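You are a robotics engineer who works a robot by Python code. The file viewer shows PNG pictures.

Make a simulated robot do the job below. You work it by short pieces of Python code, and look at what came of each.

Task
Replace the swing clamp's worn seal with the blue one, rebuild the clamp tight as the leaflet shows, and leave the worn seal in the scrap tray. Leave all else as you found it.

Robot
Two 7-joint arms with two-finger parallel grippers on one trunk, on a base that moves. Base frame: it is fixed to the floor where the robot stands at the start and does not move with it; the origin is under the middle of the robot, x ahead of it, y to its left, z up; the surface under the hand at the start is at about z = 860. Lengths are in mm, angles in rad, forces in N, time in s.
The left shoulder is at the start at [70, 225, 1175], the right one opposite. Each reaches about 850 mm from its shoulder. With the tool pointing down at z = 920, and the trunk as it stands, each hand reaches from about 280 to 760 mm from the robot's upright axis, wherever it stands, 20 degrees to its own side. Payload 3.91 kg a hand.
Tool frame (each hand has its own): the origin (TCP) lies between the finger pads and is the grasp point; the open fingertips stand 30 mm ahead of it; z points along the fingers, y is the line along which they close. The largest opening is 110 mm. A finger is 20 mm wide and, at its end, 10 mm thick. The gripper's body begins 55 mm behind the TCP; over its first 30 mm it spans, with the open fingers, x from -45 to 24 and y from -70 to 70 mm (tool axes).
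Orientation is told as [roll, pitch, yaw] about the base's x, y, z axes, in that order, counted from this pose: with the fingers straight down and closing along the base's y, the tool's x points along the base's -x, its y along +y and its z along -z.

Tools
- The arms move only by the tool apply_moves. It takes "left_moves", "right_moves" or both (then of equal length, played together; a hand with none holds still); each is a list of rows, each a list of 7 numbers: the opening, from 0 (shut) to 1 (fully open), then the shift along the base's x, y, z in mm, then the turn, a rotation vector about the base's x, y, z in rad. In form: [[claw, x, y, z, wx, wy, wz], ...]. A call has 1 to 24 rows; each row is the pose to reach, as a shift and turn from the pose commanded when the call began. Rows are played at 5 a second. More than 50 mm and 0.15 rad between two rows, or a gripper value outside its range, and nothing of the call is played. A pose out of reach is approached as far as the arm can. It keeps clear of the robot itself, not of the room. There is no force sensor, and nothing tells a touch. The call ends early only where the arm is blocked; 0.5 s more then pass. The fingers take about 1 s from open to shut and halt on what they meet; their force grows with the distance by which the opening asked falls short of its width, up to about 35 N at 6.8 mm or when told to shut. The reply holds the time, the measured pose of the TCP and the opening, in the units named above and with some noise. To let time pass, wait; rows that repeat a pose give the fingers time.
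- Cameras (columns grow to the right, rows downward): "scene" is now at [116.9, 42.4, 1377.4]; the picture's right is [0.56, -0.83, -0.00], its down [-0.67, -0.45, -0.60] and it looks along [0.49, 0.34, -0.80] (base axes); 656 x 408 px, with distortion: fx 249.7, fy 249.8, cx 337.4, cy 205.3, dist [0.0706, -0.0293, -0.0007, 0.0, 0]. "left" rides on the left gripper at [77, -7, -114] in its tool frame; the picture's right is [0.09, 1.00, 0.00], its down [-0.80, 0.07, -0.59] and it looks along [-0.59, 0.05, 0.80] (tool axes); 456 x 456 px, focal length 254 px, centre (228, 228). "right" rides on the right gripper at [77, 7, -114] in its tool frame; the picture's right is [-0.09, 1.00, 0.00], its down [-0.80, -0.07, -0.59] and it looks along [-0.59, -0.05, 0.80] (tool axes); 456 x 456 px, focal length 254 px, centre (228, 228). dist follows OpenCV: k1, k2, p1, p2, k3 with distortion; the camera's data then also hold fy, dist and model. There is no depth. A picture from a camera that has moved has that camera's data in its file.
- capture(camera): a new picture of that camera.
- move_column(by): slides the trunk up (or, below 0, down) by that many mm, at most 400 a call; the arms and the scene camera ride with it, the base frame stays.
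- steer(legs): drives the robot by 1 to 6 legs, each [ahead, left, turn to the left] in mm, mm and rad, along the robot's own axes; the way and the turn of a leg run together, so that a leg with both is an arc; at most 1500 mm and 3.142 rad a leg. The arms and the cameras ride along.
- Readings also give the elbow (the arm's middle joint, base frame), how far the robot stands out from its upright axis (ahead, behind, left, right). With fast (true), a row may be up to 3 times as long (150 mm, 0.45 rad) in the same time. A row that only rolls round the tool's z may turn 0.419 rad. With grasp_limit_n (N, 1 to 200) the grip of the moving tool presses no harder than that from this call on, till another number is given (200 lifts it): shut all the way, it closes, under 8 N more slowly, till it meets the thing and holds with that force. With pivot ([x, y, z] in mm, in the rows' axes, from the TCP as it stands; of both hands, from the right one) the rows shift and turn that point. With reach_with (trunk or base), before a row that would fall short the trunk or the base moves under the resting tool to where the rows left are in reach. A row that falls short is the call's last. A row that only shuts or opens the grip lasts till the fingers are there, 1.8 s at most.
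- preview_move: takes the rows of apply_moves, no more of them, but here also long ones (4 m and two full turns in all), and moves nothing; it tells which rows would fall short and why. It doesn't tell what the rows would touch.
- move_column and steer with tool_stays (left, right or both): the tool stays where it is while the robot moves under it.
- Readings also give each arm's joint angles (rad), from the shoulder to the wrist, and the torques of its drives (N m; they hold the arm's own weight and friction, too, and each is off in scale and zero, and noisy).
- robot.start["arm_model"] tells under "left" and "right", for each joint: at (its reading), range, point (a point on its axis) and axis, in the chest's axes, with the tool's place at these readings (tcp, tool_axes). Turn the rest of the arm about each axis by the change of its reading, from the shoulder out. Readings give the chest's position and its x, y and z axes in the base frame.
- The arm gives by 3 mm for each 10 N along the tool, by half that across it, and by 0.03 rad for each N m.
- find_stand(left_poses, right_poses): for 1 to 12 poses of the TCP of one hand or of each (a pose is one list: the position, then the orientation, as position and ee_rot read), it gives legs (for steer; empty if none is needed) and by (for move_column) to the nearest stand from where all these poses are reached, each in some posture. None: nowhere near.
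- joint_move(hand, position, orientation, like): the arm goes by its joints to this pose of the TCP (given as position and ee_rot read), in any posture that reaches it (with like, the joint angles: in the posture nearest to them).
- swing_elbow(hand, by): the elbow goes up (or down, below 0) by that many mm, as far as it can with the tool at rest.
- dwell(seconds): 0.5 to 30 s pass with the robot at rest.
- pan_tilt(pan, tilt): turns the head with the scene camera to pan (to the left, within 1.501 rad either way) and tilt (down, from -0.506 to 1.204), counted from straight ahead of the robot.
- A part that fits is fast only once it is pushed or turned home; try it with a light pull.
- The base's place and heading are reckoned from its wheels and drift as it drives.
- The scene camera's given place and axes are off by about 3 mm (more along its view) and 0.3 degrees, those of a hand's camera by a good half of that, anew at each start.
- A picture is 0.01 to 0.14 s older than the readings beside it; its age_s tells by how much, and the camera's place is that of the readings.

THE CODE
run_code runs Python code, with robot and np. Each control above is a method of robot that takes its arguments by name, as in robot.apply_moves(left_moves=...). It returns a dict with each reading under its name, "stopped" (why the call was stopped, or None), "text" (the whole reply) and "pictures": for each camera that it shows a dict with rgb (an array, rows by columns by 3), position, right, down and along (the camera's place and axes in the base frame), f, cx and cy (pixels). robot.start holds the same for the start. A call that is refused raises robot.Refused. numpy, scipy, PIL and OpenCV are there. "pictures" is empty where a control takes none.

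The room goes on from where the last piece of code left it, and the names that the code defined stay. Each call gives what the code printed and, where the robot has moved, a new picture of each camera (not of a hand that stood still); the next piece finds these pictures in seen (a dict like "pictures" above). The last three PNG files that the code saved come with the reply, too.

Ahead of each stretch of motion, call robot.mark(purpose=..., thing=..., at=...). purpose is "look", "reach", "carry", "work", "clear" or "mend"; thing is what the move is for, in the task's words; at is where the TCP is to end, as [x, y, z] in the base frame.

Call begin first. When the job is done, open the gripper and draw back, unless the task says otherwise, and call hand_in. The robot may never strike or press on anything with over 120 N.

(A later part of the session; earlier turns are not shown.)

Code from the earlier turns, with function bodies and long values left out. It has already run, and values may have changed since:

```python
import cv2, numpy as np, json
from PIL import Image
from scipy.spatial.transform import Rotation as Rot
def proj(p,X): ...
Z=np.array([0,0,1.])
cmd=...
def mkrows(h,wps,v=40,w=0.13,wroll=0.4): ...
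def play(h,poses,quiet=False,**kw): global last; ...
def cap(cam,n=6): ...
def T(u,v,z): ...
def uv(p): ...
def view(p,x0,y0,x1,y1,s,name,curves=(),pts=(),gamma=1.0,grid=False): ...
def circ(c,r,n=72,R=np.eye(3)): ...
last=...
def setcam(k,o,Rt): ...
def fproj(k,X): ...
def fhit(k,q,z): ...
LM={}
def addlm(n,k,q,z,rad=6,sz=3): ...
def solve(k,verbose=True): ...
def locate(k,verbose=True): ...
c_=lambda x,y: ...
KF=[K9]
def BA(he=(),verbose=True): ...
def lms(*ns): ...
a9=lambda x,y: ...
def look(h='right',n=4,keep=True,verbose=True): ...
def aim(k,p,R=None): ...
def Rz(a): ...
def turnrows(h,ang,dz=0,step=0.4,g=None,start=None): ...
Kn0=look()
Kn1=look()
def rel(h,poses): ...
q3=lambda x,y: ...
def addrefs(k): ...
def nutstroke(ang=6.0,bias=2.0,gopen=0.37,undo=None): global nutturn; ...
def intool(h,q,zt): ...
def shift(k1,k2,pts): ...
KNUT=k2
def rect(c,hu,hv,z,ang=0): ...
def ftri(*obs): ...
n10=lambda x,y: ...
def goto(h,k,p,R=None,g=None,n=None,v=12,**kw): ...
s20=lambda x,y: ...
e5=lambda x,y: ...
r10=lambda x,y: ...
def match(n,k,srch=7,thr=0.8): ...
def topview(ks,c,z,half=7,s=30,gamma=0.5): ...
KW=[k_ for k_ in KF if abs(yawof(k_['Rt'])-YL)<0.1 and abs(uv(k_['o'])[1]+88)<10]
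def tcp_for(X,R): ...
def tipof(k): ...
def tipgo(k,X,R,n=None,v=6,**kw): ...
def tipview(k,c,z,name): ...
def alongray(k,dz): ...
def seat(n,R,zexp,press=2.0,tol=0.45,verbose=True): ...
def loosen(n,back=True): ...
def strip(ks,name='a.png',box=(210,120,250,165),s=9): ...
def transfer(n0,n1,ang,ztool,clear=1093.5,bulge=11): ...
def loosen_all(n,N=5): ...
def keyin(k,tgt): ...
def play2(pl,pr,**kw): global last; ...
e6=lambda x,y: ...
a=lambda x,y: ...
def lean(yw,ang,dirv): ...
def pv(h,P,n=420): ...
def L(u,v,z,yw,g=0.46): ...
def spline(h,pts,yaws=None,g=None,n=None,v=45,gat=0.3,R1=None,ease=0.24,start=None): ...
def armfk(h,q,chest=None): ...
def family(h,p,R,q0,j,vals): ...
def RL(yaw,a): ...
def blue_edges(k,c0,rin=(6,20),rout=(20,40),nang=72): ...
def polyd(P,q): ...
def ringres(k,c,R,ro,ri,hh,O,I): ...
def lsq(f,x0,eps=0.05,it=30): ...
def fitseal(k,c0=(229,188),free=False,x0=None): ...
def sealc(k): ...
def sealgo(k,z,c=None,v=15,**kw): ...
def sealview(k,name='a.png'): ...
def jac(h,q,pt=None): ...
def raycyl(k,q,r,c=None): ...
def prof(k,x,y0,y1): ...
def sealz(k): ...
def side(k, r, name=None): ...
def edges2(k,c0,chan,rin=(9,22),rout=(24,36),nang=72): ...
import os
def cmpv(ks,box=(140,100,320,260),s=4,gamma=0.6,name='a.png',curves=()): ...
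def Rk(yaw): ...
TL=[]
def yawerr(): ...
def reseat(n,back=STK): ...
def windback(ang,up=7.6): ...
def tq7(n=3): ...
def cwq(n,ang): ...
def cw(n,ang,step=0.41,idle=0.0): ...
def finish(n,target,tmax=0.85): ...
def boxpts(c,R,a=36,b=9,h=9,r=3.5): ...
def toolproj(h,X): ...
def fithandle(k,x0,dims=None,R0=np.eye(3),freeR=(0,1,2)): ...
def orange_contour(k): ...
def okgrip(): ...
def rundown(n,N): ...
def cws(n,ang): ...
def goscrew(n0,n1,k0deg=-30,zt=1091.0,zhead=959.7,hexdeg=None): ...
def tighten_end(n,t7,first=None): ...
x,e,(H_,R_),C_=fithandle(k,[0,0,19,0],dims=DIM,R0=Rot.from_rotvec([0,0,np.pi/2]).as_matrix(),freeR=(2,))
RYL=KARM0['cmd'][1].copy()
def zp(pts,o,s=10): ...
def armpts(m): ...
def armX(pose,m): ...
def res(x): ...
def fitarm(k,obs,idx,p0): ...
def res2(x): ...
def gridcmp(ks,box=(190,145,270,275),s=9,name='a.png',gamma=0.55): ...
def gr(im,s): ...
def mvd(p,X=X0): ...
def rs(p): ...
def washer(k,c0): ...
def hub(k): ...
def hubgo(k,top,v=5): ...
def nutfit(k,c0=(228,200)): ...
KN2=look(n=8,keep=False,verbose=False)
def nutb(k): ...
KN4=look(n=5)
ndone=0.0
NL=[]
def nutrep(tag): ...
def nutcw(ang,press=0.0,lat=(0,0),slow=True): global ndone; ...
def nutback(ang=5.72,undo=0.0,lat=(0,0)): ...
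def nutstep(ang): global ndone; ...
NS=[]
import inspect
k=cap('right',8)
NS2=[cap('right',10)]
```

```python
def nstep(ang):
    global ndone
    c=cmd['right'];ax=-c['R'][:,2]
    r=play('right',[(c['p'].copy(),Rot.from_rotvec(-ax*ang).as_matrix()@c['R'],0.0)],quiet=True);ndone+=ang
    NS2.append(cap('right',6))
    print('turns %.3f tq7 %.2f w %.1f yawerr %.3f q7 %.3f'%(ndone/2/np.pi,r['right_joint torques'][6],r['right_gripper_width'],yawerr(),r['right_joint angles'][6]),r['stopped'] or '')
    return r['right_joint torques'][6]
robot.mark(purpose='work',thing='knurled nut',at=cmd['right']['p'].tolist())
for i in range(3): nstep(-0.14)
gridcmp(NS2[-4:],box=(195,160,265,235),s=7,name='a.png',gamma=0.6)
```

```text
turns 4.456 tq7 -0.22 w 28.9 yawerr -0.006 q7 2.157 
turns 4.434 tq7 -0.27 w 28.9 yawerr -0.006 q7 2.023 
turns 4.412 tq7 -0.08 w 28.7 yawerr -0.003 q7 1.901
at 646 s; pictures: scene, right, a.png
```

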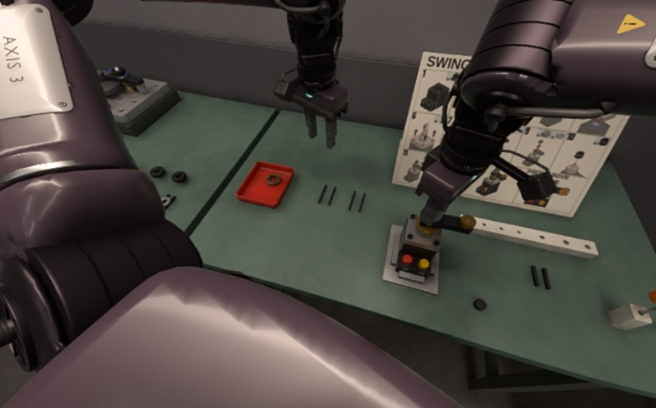

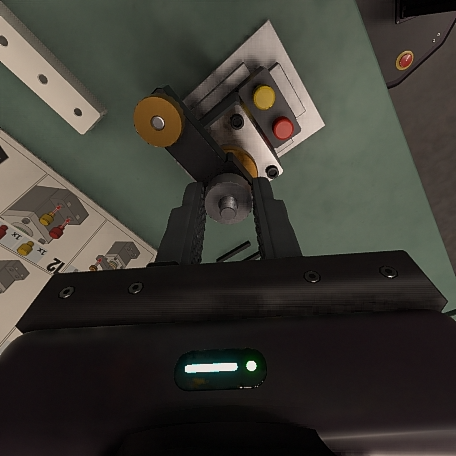

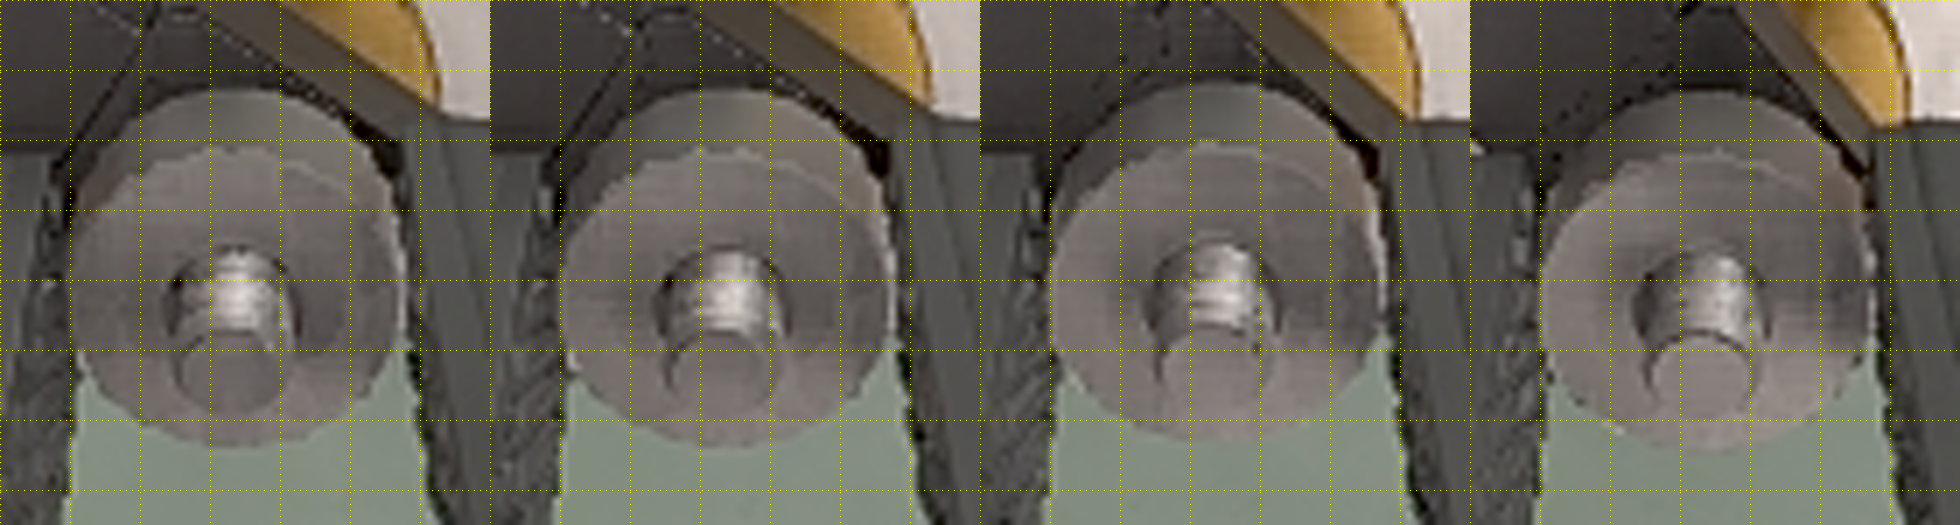

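```python
ims=[]
for k_ in KW:
    view(k_,170,120,290,260,4,'t.png',gamma=0.6);ims.append(np.array(Image.open('t.png')))
    print(uv(k_['o']))
os.remove('t.png')
Image.fromarray(np.hstack(ims)).save('a.png')
ks_=cap('scene',10);view(ks_,395,180,485,260,12,'b.png',gamma=0.6)
kl=cap('left',10);view(kl,0,0,456,456,2,'c.png',gamma=0.7)
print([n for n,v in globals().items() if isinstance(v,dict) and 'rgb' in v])
```

```text
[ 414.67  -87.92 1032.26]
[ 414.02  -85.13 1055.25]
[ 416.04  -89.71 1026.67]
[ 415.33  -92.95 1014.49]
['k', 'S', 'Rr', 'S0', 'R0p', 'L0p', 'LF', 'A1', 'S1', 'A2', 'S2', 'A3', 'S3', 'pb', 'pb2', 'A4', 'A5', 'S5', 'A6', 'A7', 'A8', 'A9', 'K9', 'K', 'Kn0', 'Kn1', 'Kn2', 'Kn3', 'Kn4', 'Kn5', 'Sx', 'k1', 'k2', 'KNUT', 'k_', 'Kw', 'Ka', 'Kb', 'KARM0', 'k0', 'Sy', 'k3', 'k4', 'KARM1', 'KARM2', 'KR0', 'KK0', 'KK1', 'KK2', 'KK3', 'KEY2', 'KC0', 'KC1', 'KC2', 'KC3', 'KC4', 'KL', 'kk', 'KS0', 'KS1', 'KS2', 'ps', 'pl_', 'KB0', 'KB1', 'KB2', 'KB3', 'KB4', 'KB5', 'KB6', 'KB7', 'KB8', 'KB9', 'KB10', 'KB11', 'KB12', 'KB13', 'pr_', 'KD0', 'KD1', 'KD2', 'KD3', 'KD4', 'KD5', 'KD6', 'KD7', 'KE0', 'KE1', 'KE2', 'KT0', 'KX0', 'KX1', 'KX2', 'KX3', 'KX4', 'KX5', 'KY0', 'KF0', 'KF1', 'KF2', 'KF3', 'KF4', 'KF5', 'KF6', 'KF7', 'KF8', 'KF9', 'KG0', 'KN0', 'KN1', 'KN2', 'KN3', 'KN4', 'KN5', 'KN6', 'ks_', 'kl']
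at 646 s; pictures: a.png, b.png, c.png
```

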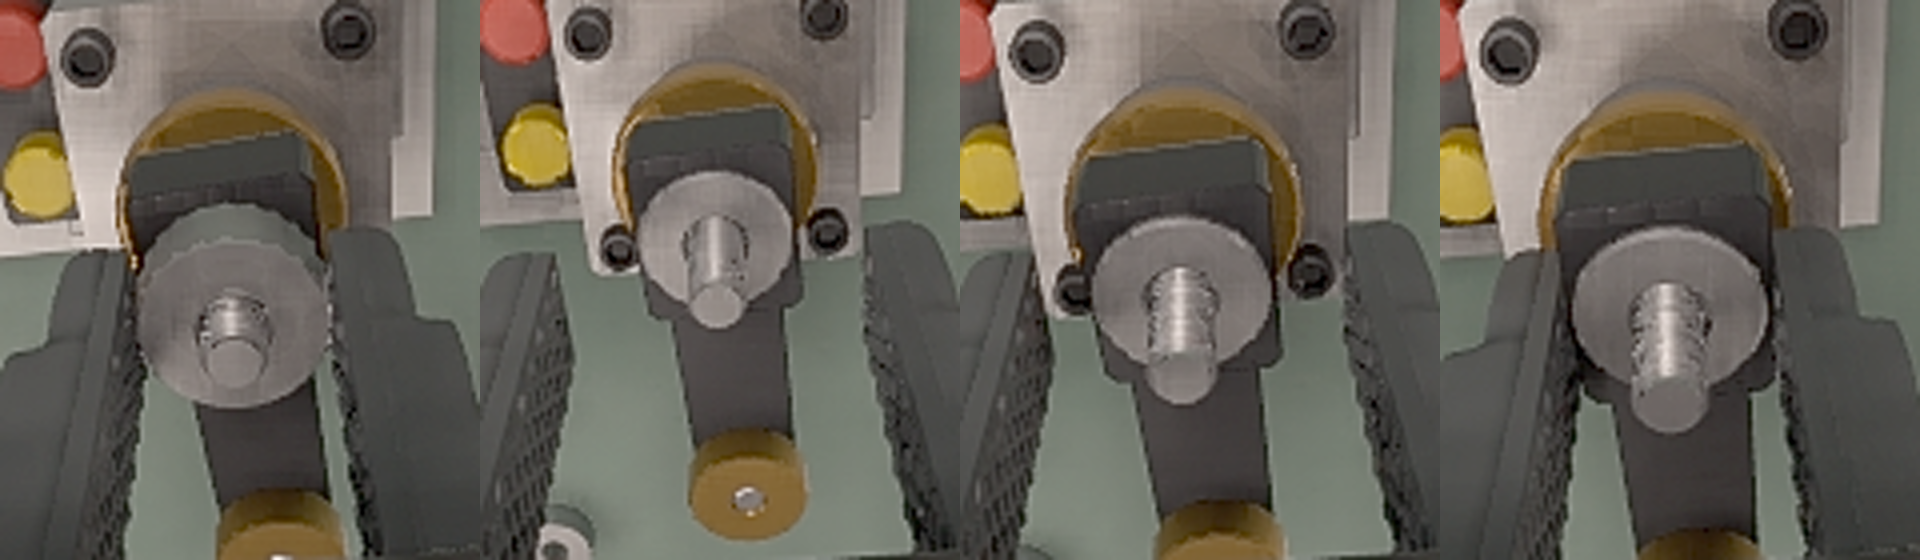

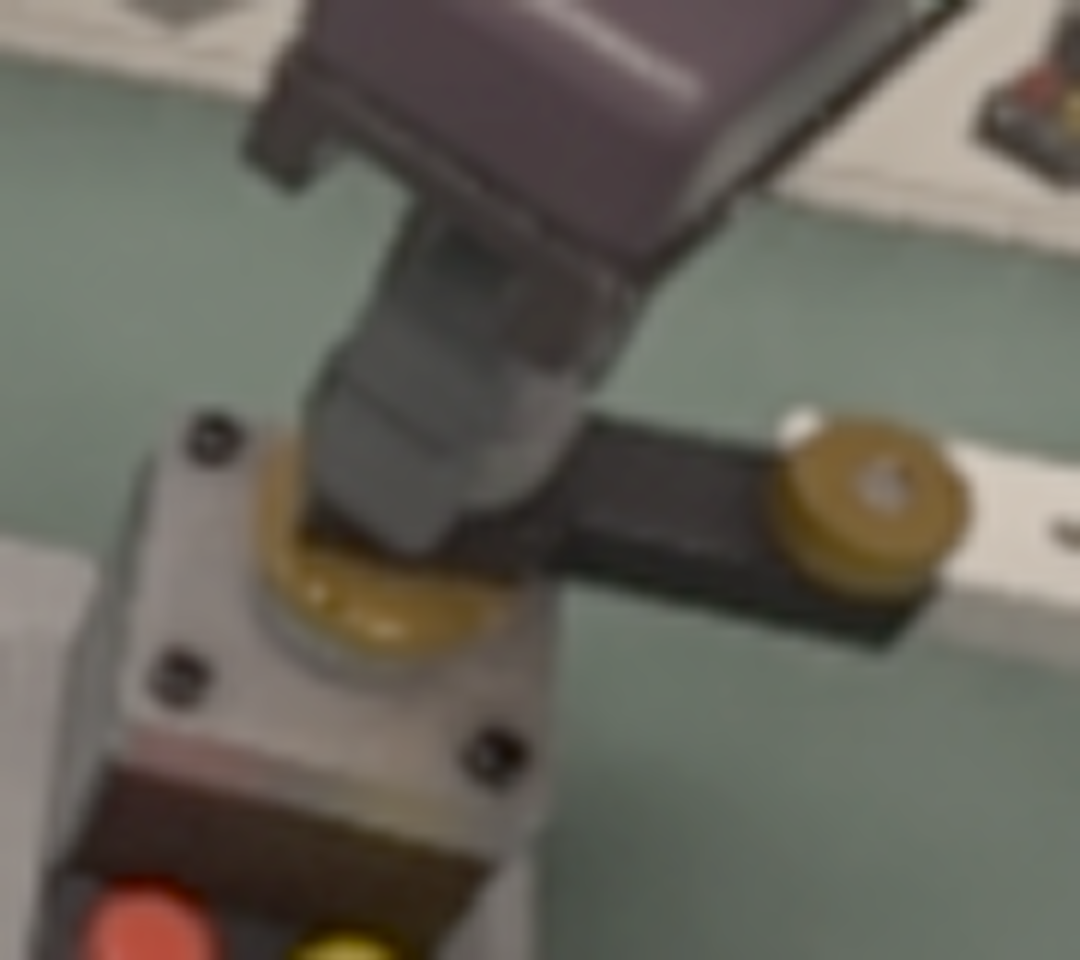

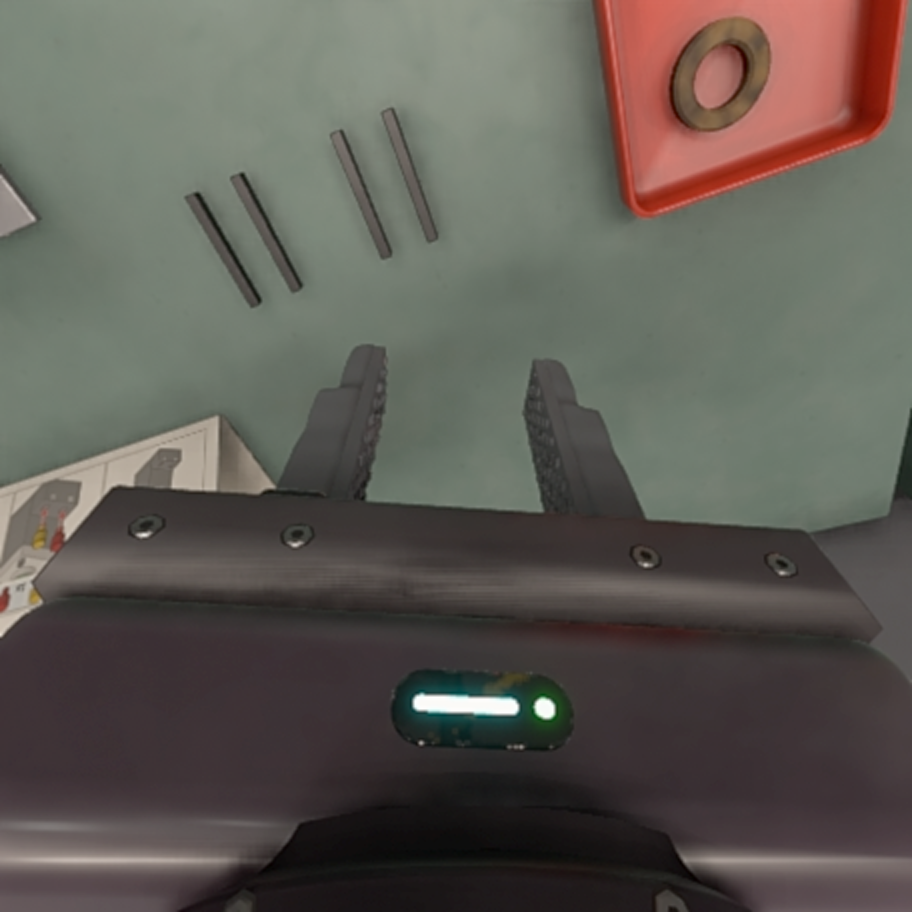

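```python
ims=[]
seq=NL[-4:]+NS+NS2
for k_ in seq:
    g_=k_['rgb'][160:235,195:265].astype(np.float32).mean(2)
    l_=np.log(g_+5);hp=cv2.GaussianBlur(l_,(0,0),0.6)-cv2.GaussianBlur(l_,(0,0),2.5)
    ims.append(cv2.resize(np.clip(128+hp*2200,0,255).astype(np.uint8),None,fx=5,fy=5,interpolation=cv2.INTER_CUBIC))
print(len(ims))
Image.fromarray(np.vstack([np.hstack(ims[i:i+5]) for i in (0,5,10)])).save('a.png')
```

```text
15
at 646 s; pictures: a.png
```

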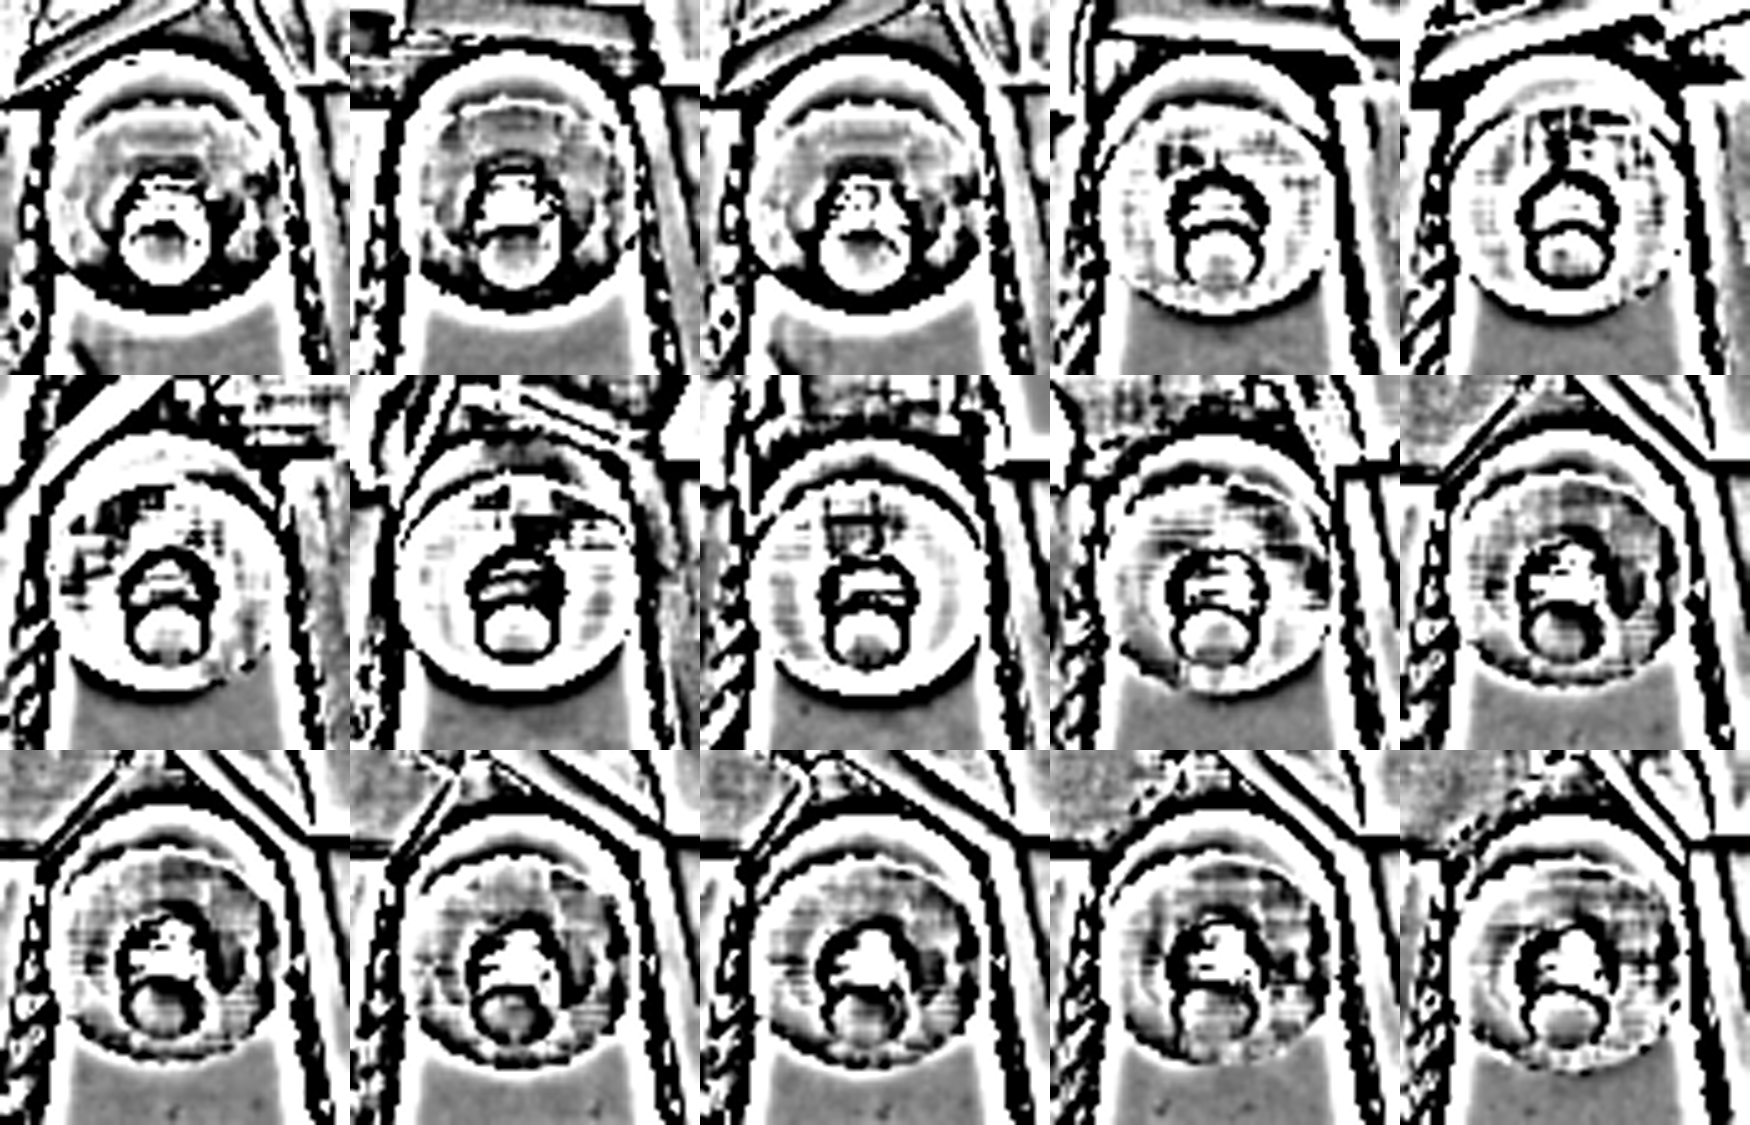

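```python
robot.mark(purpose='work',thing='knurled nut',at=cmd['right']['p'].tolist())
for a in (0.24,0.262,0.262,0.262): nstep(a)
```

```text
turns 4.450 tq7 0.41 w 29.0 yawerr 0.016 q7 2.094 
turns 4.492 tq7 0.06 w 28.5 yawerr 0.005 q7 2.349 
turns 4.533 tq7 0.43 w 28.9 yawerr 0.017 q7 2.590 
turns 4.575 tq7 0.14 w 29.0 yawerr 0.006 q7 2.859
at 648 s; pictures: scene, right
```

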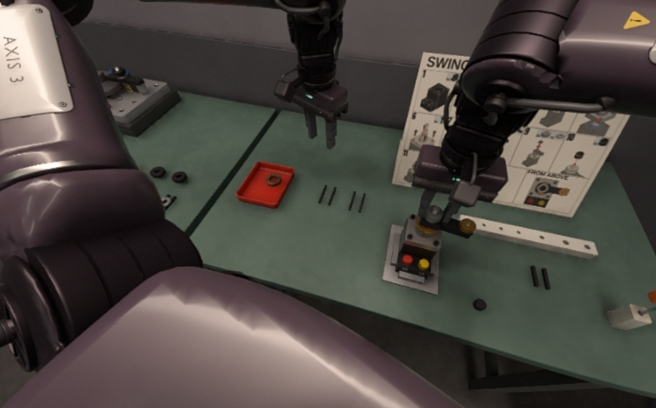

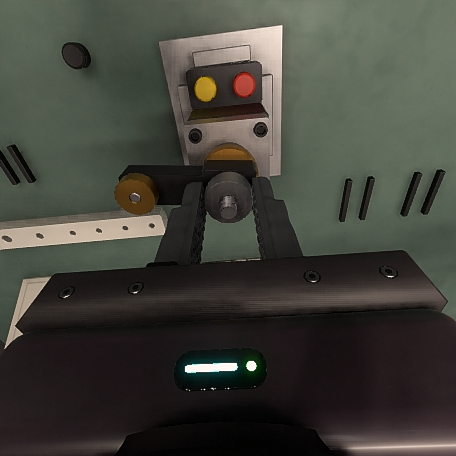

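```python
def tile(k_,box,s,curves,gamma=0.6):
    view(k_,*box,s,'t.png',gamma=gamma,curves=curves);a=np.array(Image.open('t.png'));os.remove('t.png');return a
ax_=(415.3,-88.8)
ims=[tile(KW[i],(195,150,265,235),9,[circ(T(*ax_,998),14)]) for i in (1,2,3)]
Image.fromarray(np.hstack(ims)).save('a.png')
kn=look(keep=False,n=8)
ims=[tile(k_,(195,150,265,235),9,[]) for k_ in (KNUT,KN2,KN4)]
Image.fromarray(np.hstack(ims)).save('b.png')
ims=[tile(k_,(195,150,265,235),9,[circ(T(*ax_,1011.6),14),circ(T(*ax_,998),14)]) for k_ in (Kn0,Kn1,kn)]
Image.fromarray(np.hstack(ims)).save('c.png')
for n in ['Kn0','Kn1','Kn2','Kn3','Kn4','Kn5','KNUT','KN0','KN1','KN2','KN3','KN4','KN5','KN6']:
    k_=globals()[n]
    if 'o' in k_: print(n,uv(k_['o']),uv(k_['cmd'][0]) if k_.get('cmd') else None, round(float(np.arctan2(-k_['Rt'][0,1],k_['Rt'][1,1])),2))
for k_ in NL+[kn]: print('NL',uv(k_['o']),uv(k_['cmd'][0]),round(float(np.arctan2(-k_['Rt'][0,1],k_['Rt'][1,1])),2))
```

```text
  pose [ 415.38  -89.12 1030.34] rpy [0.0045, 0.0086, 0.3058] n 22 med 0.07 sd [0.23 0.15 0.15] bad [] true-cmd [ 0.43 -2.2   0.7 ]
Kn0 [ 415.28  -88.23 1030.75] [ 413.36  -86.02 1031.59] 0.32
Kn1 [ 415.    -87.82 1030.75] [ 413.36  -86.02 1031.59] 0.72
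Kn2 [ 414.85  -87.47 1031.66] [ 413.36  -86.02 1031.89] 1.93
Kn3 [ 414.4   -87.07 1032.18] [ 413.36  -86.02 1032.79] -2.81
Kn4 [ 414.67  -87.92 1032.26] [ 413.36  -86.02 1033.09] -1.26
Kn5 [ 414.77  -87.3  1032.25] [ 413.36  -86.02 1034.59] 0.04
KNUT [ 335.22 -277.63  890.12] [ 335. -275.  890.] -1.24
KN0 [ 336.96 -275.95  918.09] [ 335.3 -274.6  918. ] -1.25
KN1 [ 334.64 -278.04  893.67] [ 333.57 -276.35  892.11] -1.25
KN2 [ 336.13 -279.39  891.28] [ 334.17 -276.85  890.51] -1.25
KN3 [ 415.32  -88.72 1062.34] [ 414.3  -86.7 1062. ] -0.12
KN4 [ 415.73  -89.1  1045.94] [ 414.18  -86.77 1045.26] -0.12
KN5 [ 415.7   -89.26 1036.7 ] [ 413.65  -86.13 1036.12] -0.12
KN6 [ 415.69  -89.29 1036.69] [ 414.55  -86.93 1034.62] -0.12
NL [ 416.    -89.07 1035.11] [ 414.95  -86.93 1033.25] 0.45
NL [ 415.02  -89.08 1034.37] [ 414.95  -86.93 1034.05] -0.12
NL [ 415.36  -88.99 1033.23] [ 414.95  -86.93 1032.69] 0.44
NL [ 415.09  -89.57 1033.66] [ 414.95  -86.93 1032.69] -0.11
NL [ 415.31  -88.71 1032.08] [ 414.95  -86.93 1031.32] 0.45
NL [ 415.41  -89.24 1030.97] [ 414.95  -86.93 1031.32] -0.12
NL [ 415.81  -89.05 1030.31] [ 414.95  -86.93 1029.95] 0.44
NL [ 415.32  -89.86 1030.03] [ 414.95  -86.93 1030.25] -0.11
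NL [ 414.73  -88.64 1030.32] [ 414.95  -86.93 1029.63] -2.71
NL [ 415.38  -89.12 1030.34] [ 414.95  -86.93 1029.63] 0.31
at 648 s; pictures: a.png, b.png, c.png
```

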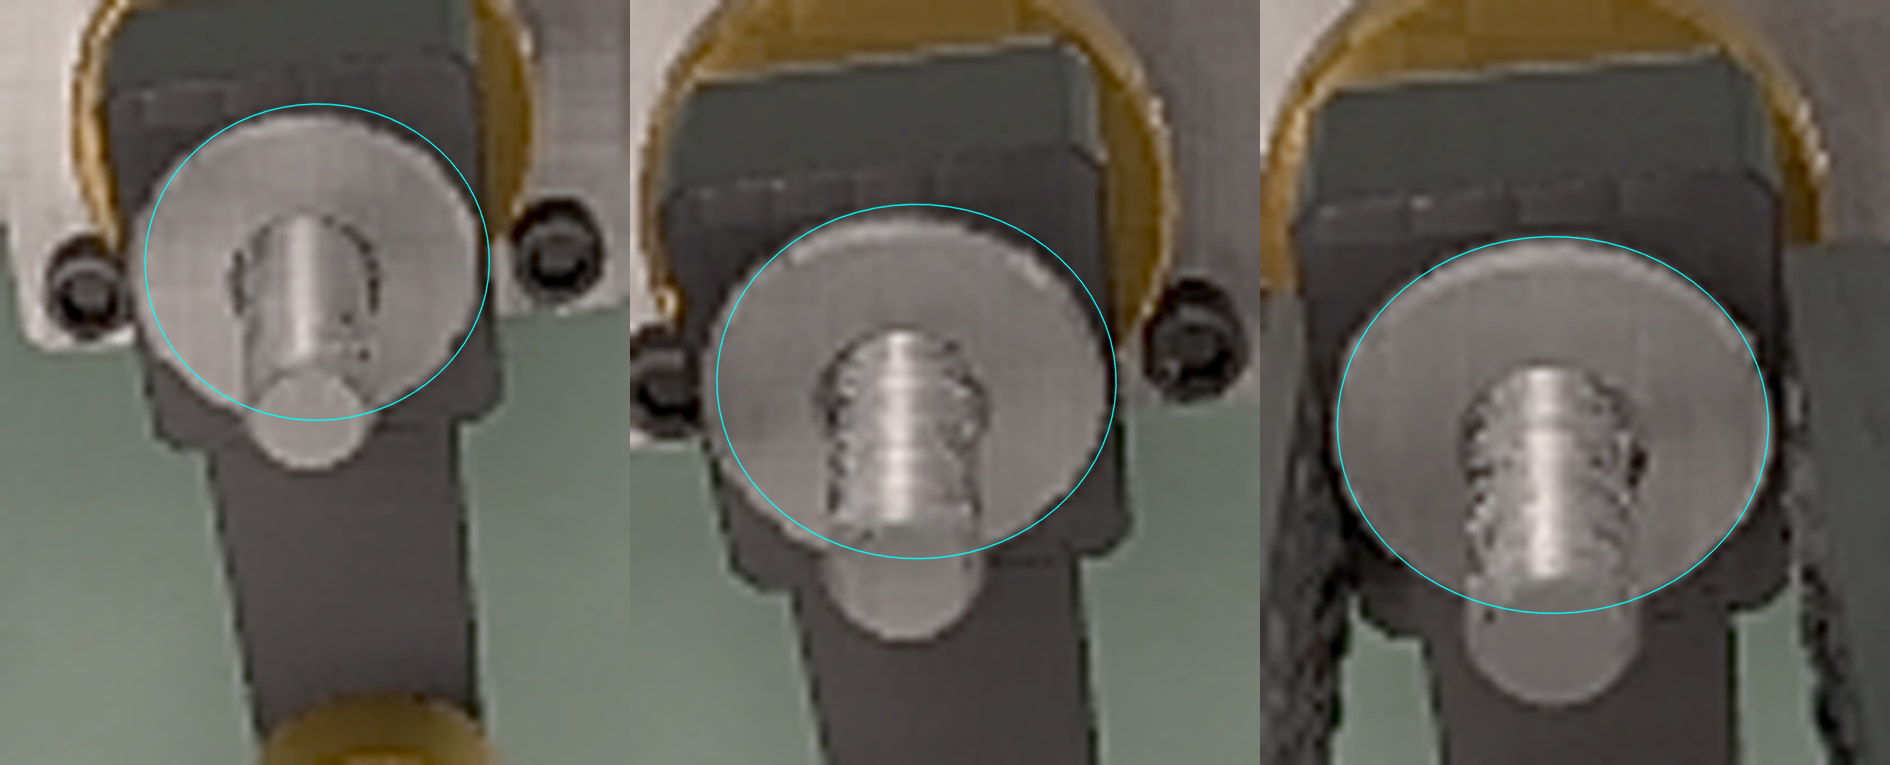

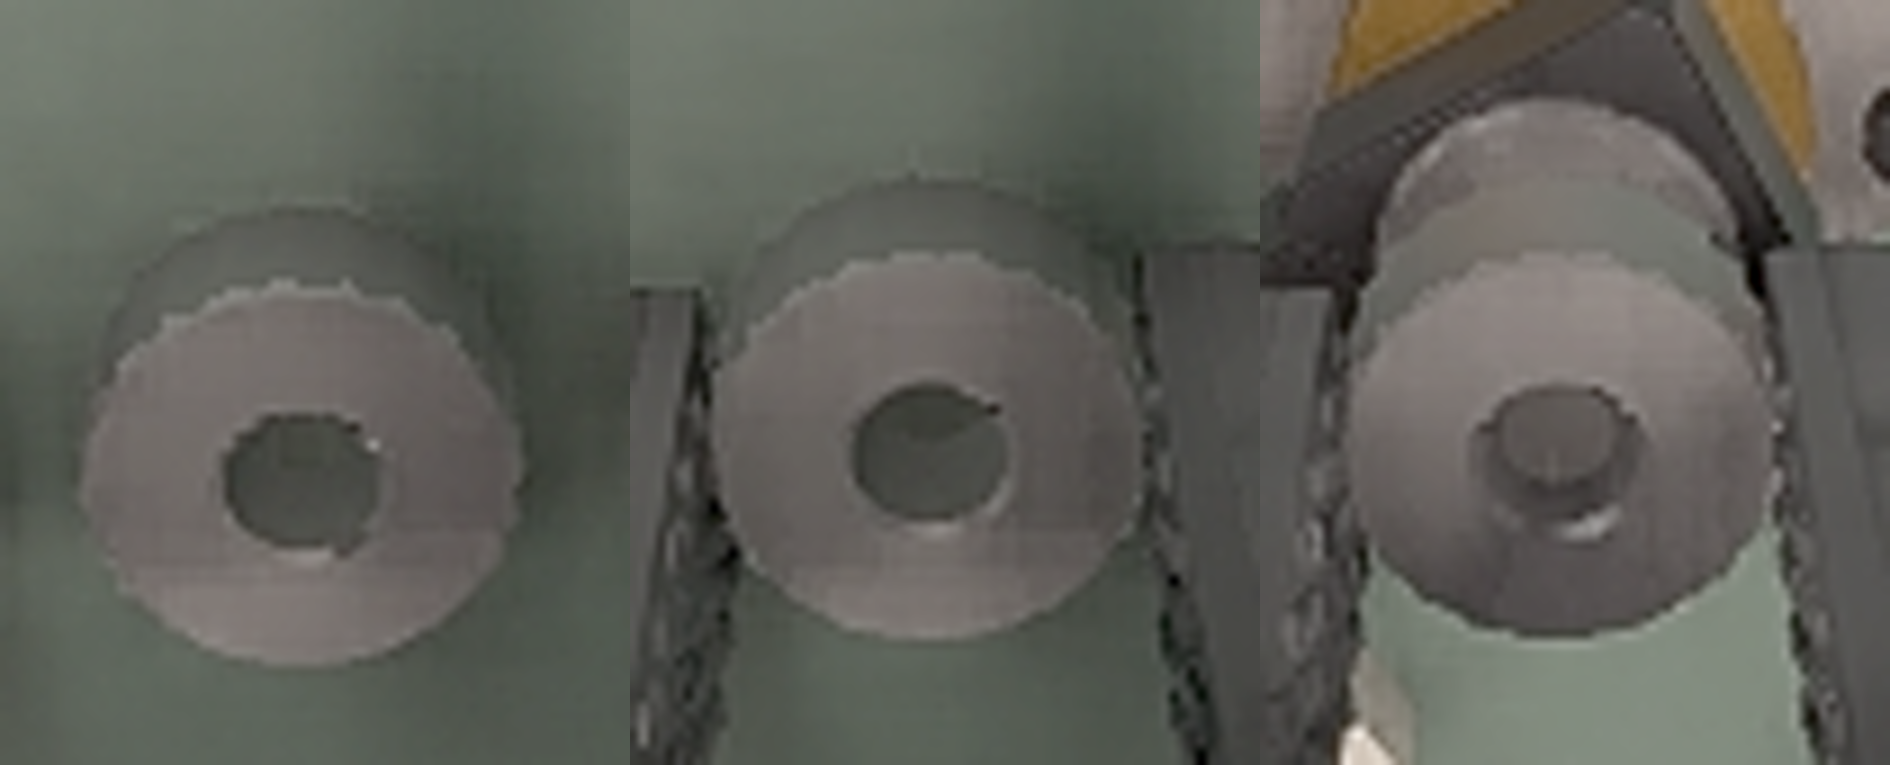

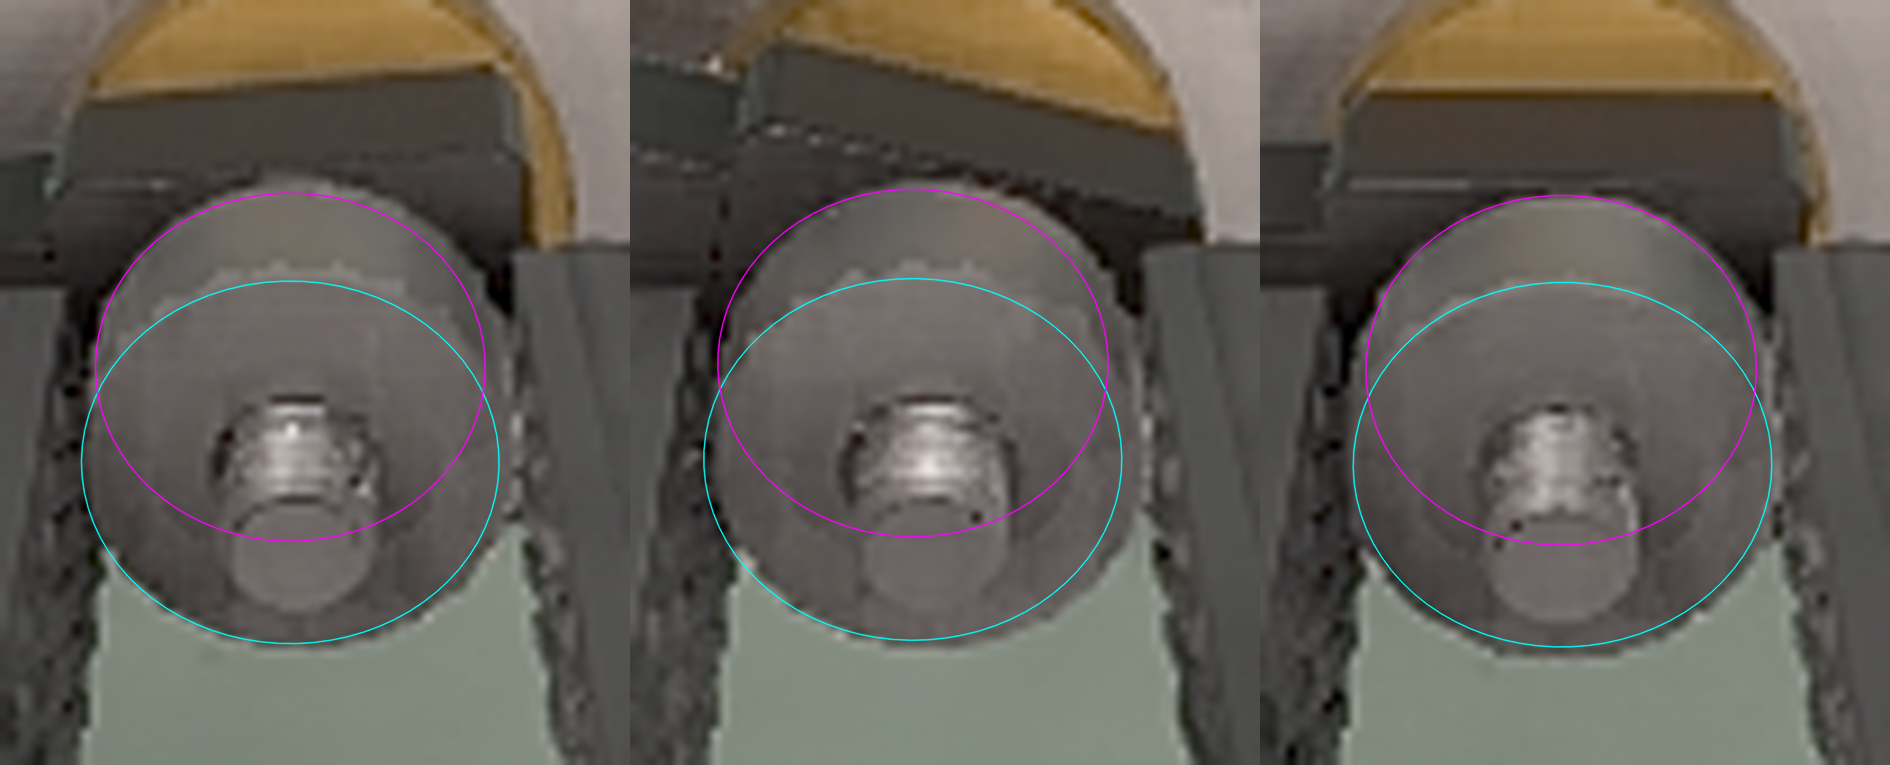

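```python
k=nutback(5.72,undo=3.0,lat=(-0.3,0.0))
R_=cmd['right']['R'];print('cmd yaw',np.arctan2(-R_[0,1],R_[1,1]))
robot.mark(purpose='work',thing='knurled nut',at=cmd['right']['p'].tolist())
for a in (0.2,0.262,0.262,0.262): nstep(a)
```

```text
Traceback (most recent call last):
  File "code218", line 1, in <module>
    k=nutback(5.72,undo=3.0,lat=(-0.3,0.0))
  File "code204", line 8, in nutback
    r=play('right',rows,quiet=True)
  File "code4", line 30, in play
    r=robot.apply_moves(**{h+'_moves':rel(h,ch)},**kw);last=r
Refused: row 1 steps farther than a row can; nothing moved
at 649 s; pictures: scene, right
```

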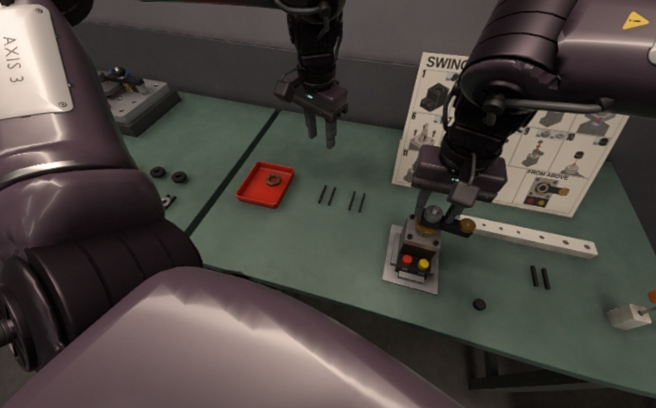

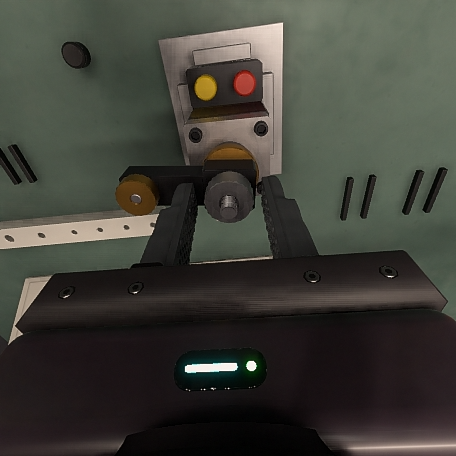

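```python
c=cmd['right'];print(c['g'],uv(c['p']))
robot.mark(purpose='work',thing='knurled nut',at=(c['p']+Z*3).tolist())
rows=turnrows('right',5.72,dz=3.0,step=0.41,g=0.37);rows.append((rows[-1][0],rows[-1][1],0.0))
r=play('right',rows,quiet=True)
k=nutrep('start')
R_=cmd['right']['R'];print('cmd yaw',np.arctan2(-R_[0,1],R_[1,1]))
for a in (0.2,0.262,0.262,0.262): nstep(a)
```

```text
0.37 [ 414.95  -86.93 1029.63]
start turns 4.58 [ 414.72  -89.18 1032.64] t-c [-0.24 -2.25  0.01] n 14 w 28.5 q7 -2.478 tq [-0.01, 0.2, 0.03] yawerr 0.004
cmd yaw -0.26599999999999896
turns 4.607 tq7 0.36 w 28.6 yawerr 0.015 q7 -2.321 
turns 4.649 tq7 0.15 w 28.8 yawerr 0.007 q7 -2.098 
turns 4.690 tq7 0.50 w 28.4 yawerr 0.016 q7 -1.880 
turns 4.732 tq7 0.17 w 29.0 yawerr 0.009 q7 -1.651
at 656 s; pictures: scene, right
```

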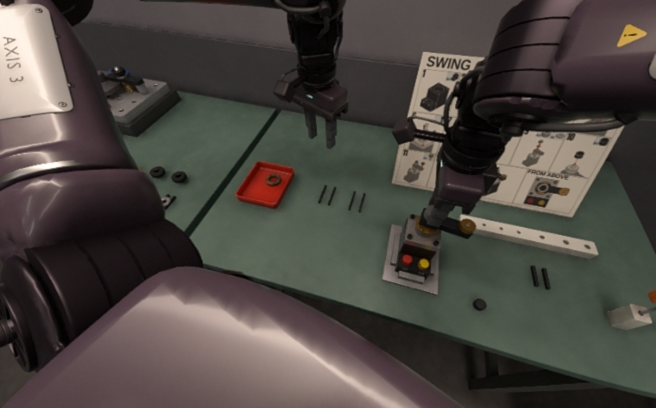

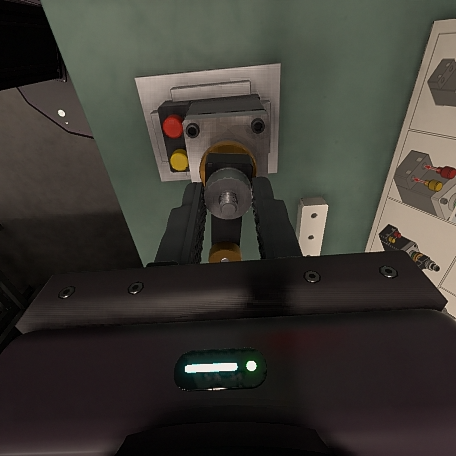

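```python
def ye(k_):
    out=[]
    for (p_,R_) in k_['pri']+[(k_['o'],k_['Rt'])]:
        out.append(round(float(Rot.from_matrix(R_@k_['cmd'][1].T).as_rotvec()[2]),3))
    return out
for n in ['Kn0','Kn1','Kn2','Kn3','Kn4','Kn5','KN3','KN4','KN5','KN6']:
    k_=globals()[n];print(n,round(float(np.arctan2(-k_['Rt'][0,1],k_['Rt'][1,1])),2),ye(k_))
for k_ in NL: print('NL',round(float(np.arctan2(-k_['Rt'][0,1],k_['Rt'][1,1])),2),ye(k_))
for i,k_ in enumerate(KF):
    u_=uv(k_['o'])
    if k_.get('cmd') and abs(u_[0]-415)<40 and abs(u_[1]+88)<40 and k_['h']=='right': print(i,u_,round(float(np.arctan2(-k_['Rt'][0,1],k_['Rt'][1,1])),2),ye(k_))
```

```text
Kn0 0.32 [0.001, 0.003, 0.002]
Kn1 0.72 [-0.001, -0.001, -0.004]
Kn2 1.93 [0.006, 0.005, 0.006]
Kn3 -2.81 [-0.001, 0.0, -0.001]
Kn4 -1.26 [-0.0, 0.0, 0.0]
Kn5 0.04 [0.004, 0.005, 0.005]
KN3 -0.12 [0.004, 0.006, 0.005]
KN4 -0.12 [0.002, 0.003, 0.004]
KN5 -0.12 [0.001, 0.0, 0.002]
KN6 -0.12 [0.001, 0.0, 0.002]
NL 0.45 [0.002, 0.003, 0.002]
NL -0.12 [0.001, 0.002, 0.003]
NL 0.44 [0.0, 0.001, 0.002]
NL -0.11 [0.006, 0.006, 0.007]
NL 0.45 [0.004, 0.003, 0.004]
NL -0.12 [-0.002, -0.002, -0.002]
NL 0.44 [-0.001, -0.0, 0.001]
NL -0.11 [0.004, 0.005, 0.006]
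NL -2.71 [0.009, 0.007, 0.009]
NL -0.26 [0.001, 0.004, 0.003]
0 [ 418.48  -89.29 1060.68] 0.33 [0.004, 0.002, 0.003]
2 [ 415.84  -89.22 1041.59] 0.33 [0.003, 0.001, 0.002]
3 [ 416.22  -87.93 1046.01] 0.33 [0.001, 0.003, 0.004]
4 [ 416.23  -88.3  1050.68] 0.33 [0.003, 0.003]
6 [ 417.13  -87.42 1030.94] 0.33 [0.005, 0.006, 0.005]
7 [ 415.28  -88.23 1030.75] 0.32 [0.001, 0.003, 0.002]
8 [ 415.    -87.82 1030.75] 0.72 [-0.001, -0.001, -0.004]
9 [ 414.85  -87.47 1031.66] 1.93 [0.006, 0.005, 0.006]
10 [ 414.4   -87.07 1032.18] -2.81 [-0.001, 0.0, -0.001]
11 [ 414.67  -87.92 1032.26] -1.26 [-0.0, 0.0, 0.0]
12 [ 414.77  -87.3  1032.25] 0.04 [0.004, 0.005, 0.005]
13 [ 414.02  -85.13 1055.25] -1.24 [0.004, 0.003, 0.003]
14 [ 416.04  -89.71 1026.67] -1.24 [0.009, 0.007, 0.007]
15 [ 415.33  -92.95 1014.49] -1.24 [0.003, 0.004, 0.004]
20 [ 393.56 -111.44 1093.36] 0.85 [0.005, 0.008, 0.005]
21 [ 391.19 -110.61 1079.44] -3.14 [-0.001, 0.001, 0.001]
22 [ 390.64 -110.6  1078.97] -1.64 [0.003, 0.003, 0.001]
23 [ 391.31 -111.25 1079.41] -0.2 [0.001, 0.003, 0.002]
24 [ 391.82  -62.64 1087.55] 0.85 [0.006, 0.005, 0.005]
25 [ 438.9   -63.91 1088.07] 0.85 [0.007, 0.005, 0.006]
26 [ 439.49 -111.65 1086.09] 0.85 [0.006, 0.006, 0.007]
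27 [ 439.06 -109.88 1083.17] 0.03 [0.004, 0.003, 0.003]
28 [ 416.53  -87.7  1030.37] -2.82 [-0.002, -0.002, -0.001]
29 [412.55 -85.29 972.53] -2.81 [0.007, 0.007, 0.007]
30 [415.24 -86.18 971.  ] -2.82 [0.003, 0.004, 0.005]
31 [ 415.57  -86.95 1078.73] -2.82 [0.002, 0.004, 0.005]
48 [ 414.47  -85.75 1074.26] -2.82 [0.003, 0.004, 0.005]
49 [ 415.09  -86.42 1017.38] -2.82 [0.002, 0.005, 0.004]
50 [ 414.67  -86.81 1002.6 ] -2.82 [0.004, 0.005, 0.005]
51 [415.26 -85.25 983.4 ] -2.82 [0.003, 0.004, 0.004]
52 [415.88 -85.93 976.26] -2.82 [0.003, 0.005, 0.004]
53 [415.46 -86.89 971.34] -2.82 [0.005, 0.005, 0.005]
54 [414.97 -86.25 971.1 ] -2.82 [0.004, 0.005, 0.004]
55 [414.68 -85.56 970.26] -2.82 [0.004, 0.005, 0.004]
59 [ 393.26 -110.76 1090.79] -0.2 [0.002, 0.001, 0.003]
60 [ 436.53  -63.88 1090.84] -0.21 [0.004, 0.003, 0.003]
61 [ 390.03  -63.47 1090.87] -0.93 [0.001, 0.002, 0.002]
62 [ 439.2  -112.87 1090.84] -0.03 [-0.002, -0.002, -0.002]
63 [ 439.12  -63.39 1087.37] -0.21 [0.005, 0.006, 0.006]
66 [ 415.72  -93.73 1068.1 ] -1.26 [0.004, 0.005, 0.003]
67 [ 415.46  -92.37 1064.33] -1.26 [0.003, 0.003, 0.002]
68 [ 415.86  -92.15 1056.23] -1.26 [0.003, 0.003, 0.002]
69 [ 415.92  -92.32 1045.42] -1.26 [0.001, 0.001, 0.001]
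70 [ 416.22  -92.05 1038.06] -1.26 [0.002, 0.003, 0.002]
71 [ 415.89  -91.86 1030.83] -1.26 [0.004, 0.004, 0.002]
72 [ 414.58  -93.1  1017.93] -1.26 [0.002, 0.001, 0.001]
73 [ 414.35  -92.75 1016.9 ] -1.26 [0.002, -0.0, 0.0]
75 [ 415.32  -88.72 1062.34] -0.12 [0.004, 0.006, 0.005]
76 [ 415.73  -89.1  1045.94] -0.12 [0.002, 0.003, 0.004]
77 [ 415.7   -89.26 1036.7 ] -0.12 [0.001, 0.0, 0.002]
78 [ 415.69  -89.29 1036.69] -0.12 [0.001, 0.0, 0.002]
at 656 s; pictures: none, as the robot has not moved
```

```python
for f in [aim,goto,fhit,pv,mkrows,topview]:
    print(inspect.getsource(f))
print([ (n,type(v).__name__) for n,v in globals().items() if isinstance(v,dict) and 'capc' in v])
for n,v in list(globals().items()):
    if isinstance(v,dict) and 'capc' in v and 'rgb' not in v:
        x=v['capc']
        print(n, {a:(b if np.size(b)<8 else '...') for a,b in x.items()} if isinstance(x,dict) else x)
print(Rot.from_matrix(cmd['right']['R']@RYL.T).as_rotvec())
```

```text
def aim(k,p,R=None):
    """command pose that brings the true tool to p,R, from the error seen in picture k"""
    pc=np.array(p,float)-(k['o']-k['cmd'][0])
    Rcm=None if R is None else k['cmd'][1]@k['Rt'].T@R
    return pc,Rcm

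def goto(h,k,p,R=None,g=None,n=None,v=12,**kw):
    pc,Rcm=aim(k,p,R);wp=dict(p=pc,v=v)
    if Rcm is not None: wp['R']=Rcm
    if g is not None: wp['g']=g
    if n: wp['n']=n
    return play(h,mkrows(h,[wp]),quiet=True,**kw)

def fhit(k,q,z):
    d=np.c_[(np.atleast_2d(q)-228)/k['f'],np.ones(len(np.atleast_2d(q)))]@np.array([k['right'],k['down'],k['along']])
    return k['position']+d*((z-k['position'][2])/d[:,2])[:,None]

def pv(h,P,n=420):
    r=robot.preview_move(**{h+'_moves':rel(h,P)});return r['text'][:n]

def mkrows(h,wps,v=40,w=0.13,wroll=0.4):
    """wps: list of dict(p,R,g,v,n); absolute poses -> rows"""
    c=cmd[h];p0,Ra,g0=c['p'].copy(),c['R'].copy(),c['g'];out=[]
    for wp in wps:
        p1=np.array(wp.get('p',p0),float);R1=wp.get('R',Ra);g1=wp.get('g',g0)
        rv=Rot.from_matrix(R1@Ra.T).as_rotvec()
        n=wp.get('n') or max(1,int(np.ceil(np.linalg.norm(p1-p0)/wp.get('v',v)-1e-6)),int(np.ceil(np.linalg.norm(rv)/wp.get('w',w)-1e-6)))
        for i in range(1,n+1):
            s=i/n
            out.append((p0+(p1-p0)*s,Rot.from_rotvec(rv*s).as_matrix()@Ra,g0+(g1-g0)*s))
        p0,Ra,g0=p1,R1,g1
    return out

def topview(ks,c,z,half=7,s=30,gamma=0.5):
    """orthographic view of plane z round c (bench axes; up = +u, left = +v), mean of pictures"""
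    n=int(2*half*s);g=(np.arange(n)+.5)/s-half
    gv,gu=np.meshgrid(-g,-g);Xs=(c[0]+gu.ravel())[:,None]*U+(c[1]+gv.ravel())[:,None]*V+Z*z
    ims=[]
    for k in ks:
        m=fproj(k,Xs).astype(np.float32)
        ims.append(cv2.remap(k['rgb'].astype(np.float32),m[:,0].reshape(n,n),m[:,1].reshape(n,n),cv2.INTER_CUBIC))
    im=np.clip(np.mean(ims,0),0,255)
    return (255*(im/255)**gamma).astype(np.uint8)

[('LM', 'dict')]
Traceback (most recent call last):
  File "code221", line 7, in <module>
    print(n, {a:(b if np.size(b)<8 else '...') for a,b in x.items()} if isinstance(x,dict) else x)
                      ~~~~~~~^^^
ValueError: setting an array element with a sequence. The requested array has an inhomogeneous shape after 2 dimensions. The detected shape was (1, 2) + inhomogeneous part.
at 656 s; pictures: none, as the robot has not moved
```

```python
x=LM['capc'];print({a:(type(b).__name__) for a,b in x.items()})
for a,b in x.items():
    if isinstance(b,np.ndarray) and b.size==3: print(a,uv(b))
    if isinstance(b,(bool,int,float)): print(a,b)
print(Rot.from_matrix(cmd['right']['R']@RYL.T).as_rotvec())
ims=[tile(kn,(55,35,100,80),14,[circ(T(333.5,-218.7,874),10),circ(T(333.5,-218.7,860),10)])]
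ims+=[tile(NL[2],(20,45,65,90),14,[circ(T(333.5,-218.7,874),10),circ(T(333.5,-218.7,860),10)])]
print(proj(NL[2],T(333.5,-218.7,874)))
Image.fromarray(np.hstack(ims)).save('a.png')
s=dict(p=cmd['right']['p'].copy(),R=cmd['right']['R'].copy(),g=0.37)
P=spline('right',[(414.9,-86.9,1052),(408,-100,1068),(372,-165,1062),(340,-210,1000),(333,-217,945),(332.6,-217.2,918)],R1=RYL,start=s,v=42)
for p_,R_,g_ in P: print(uv(p_))
print(pv('right',P))
```

```text
{'X': 'ndarray', 'refs': 'list', 'rad': 'int', 'on': 'bool', 'z0': 'float', 'sz': 'int', 'maxang': 'int', 'sd': 'ndarray'}
X [ 332.84 -218.71  874.01]
rad 6
on True
z0 874.3
sz 3
maxang 20
sd [2.8  1.41 2.85]
[ 0.    0.   -0.01]
[[75.77 29.89]]
[ 414.29  -88.05 1056.67]
[ 403.61 -108.26 1067.85]
[ 387.35 -138.56 1065.78]
[ 369.48 -168.91 1060.75]
[ 352.22 -194.15 1035.84]
[ 340.32 -209.65 1001.44]
[ 335.   -215.16  970.44]
[ 332.94 -217.03  942.39]
[ 332.6 -217.2  918. ]
every row is in reach
at 656 s; pictures: scene, a.png
```

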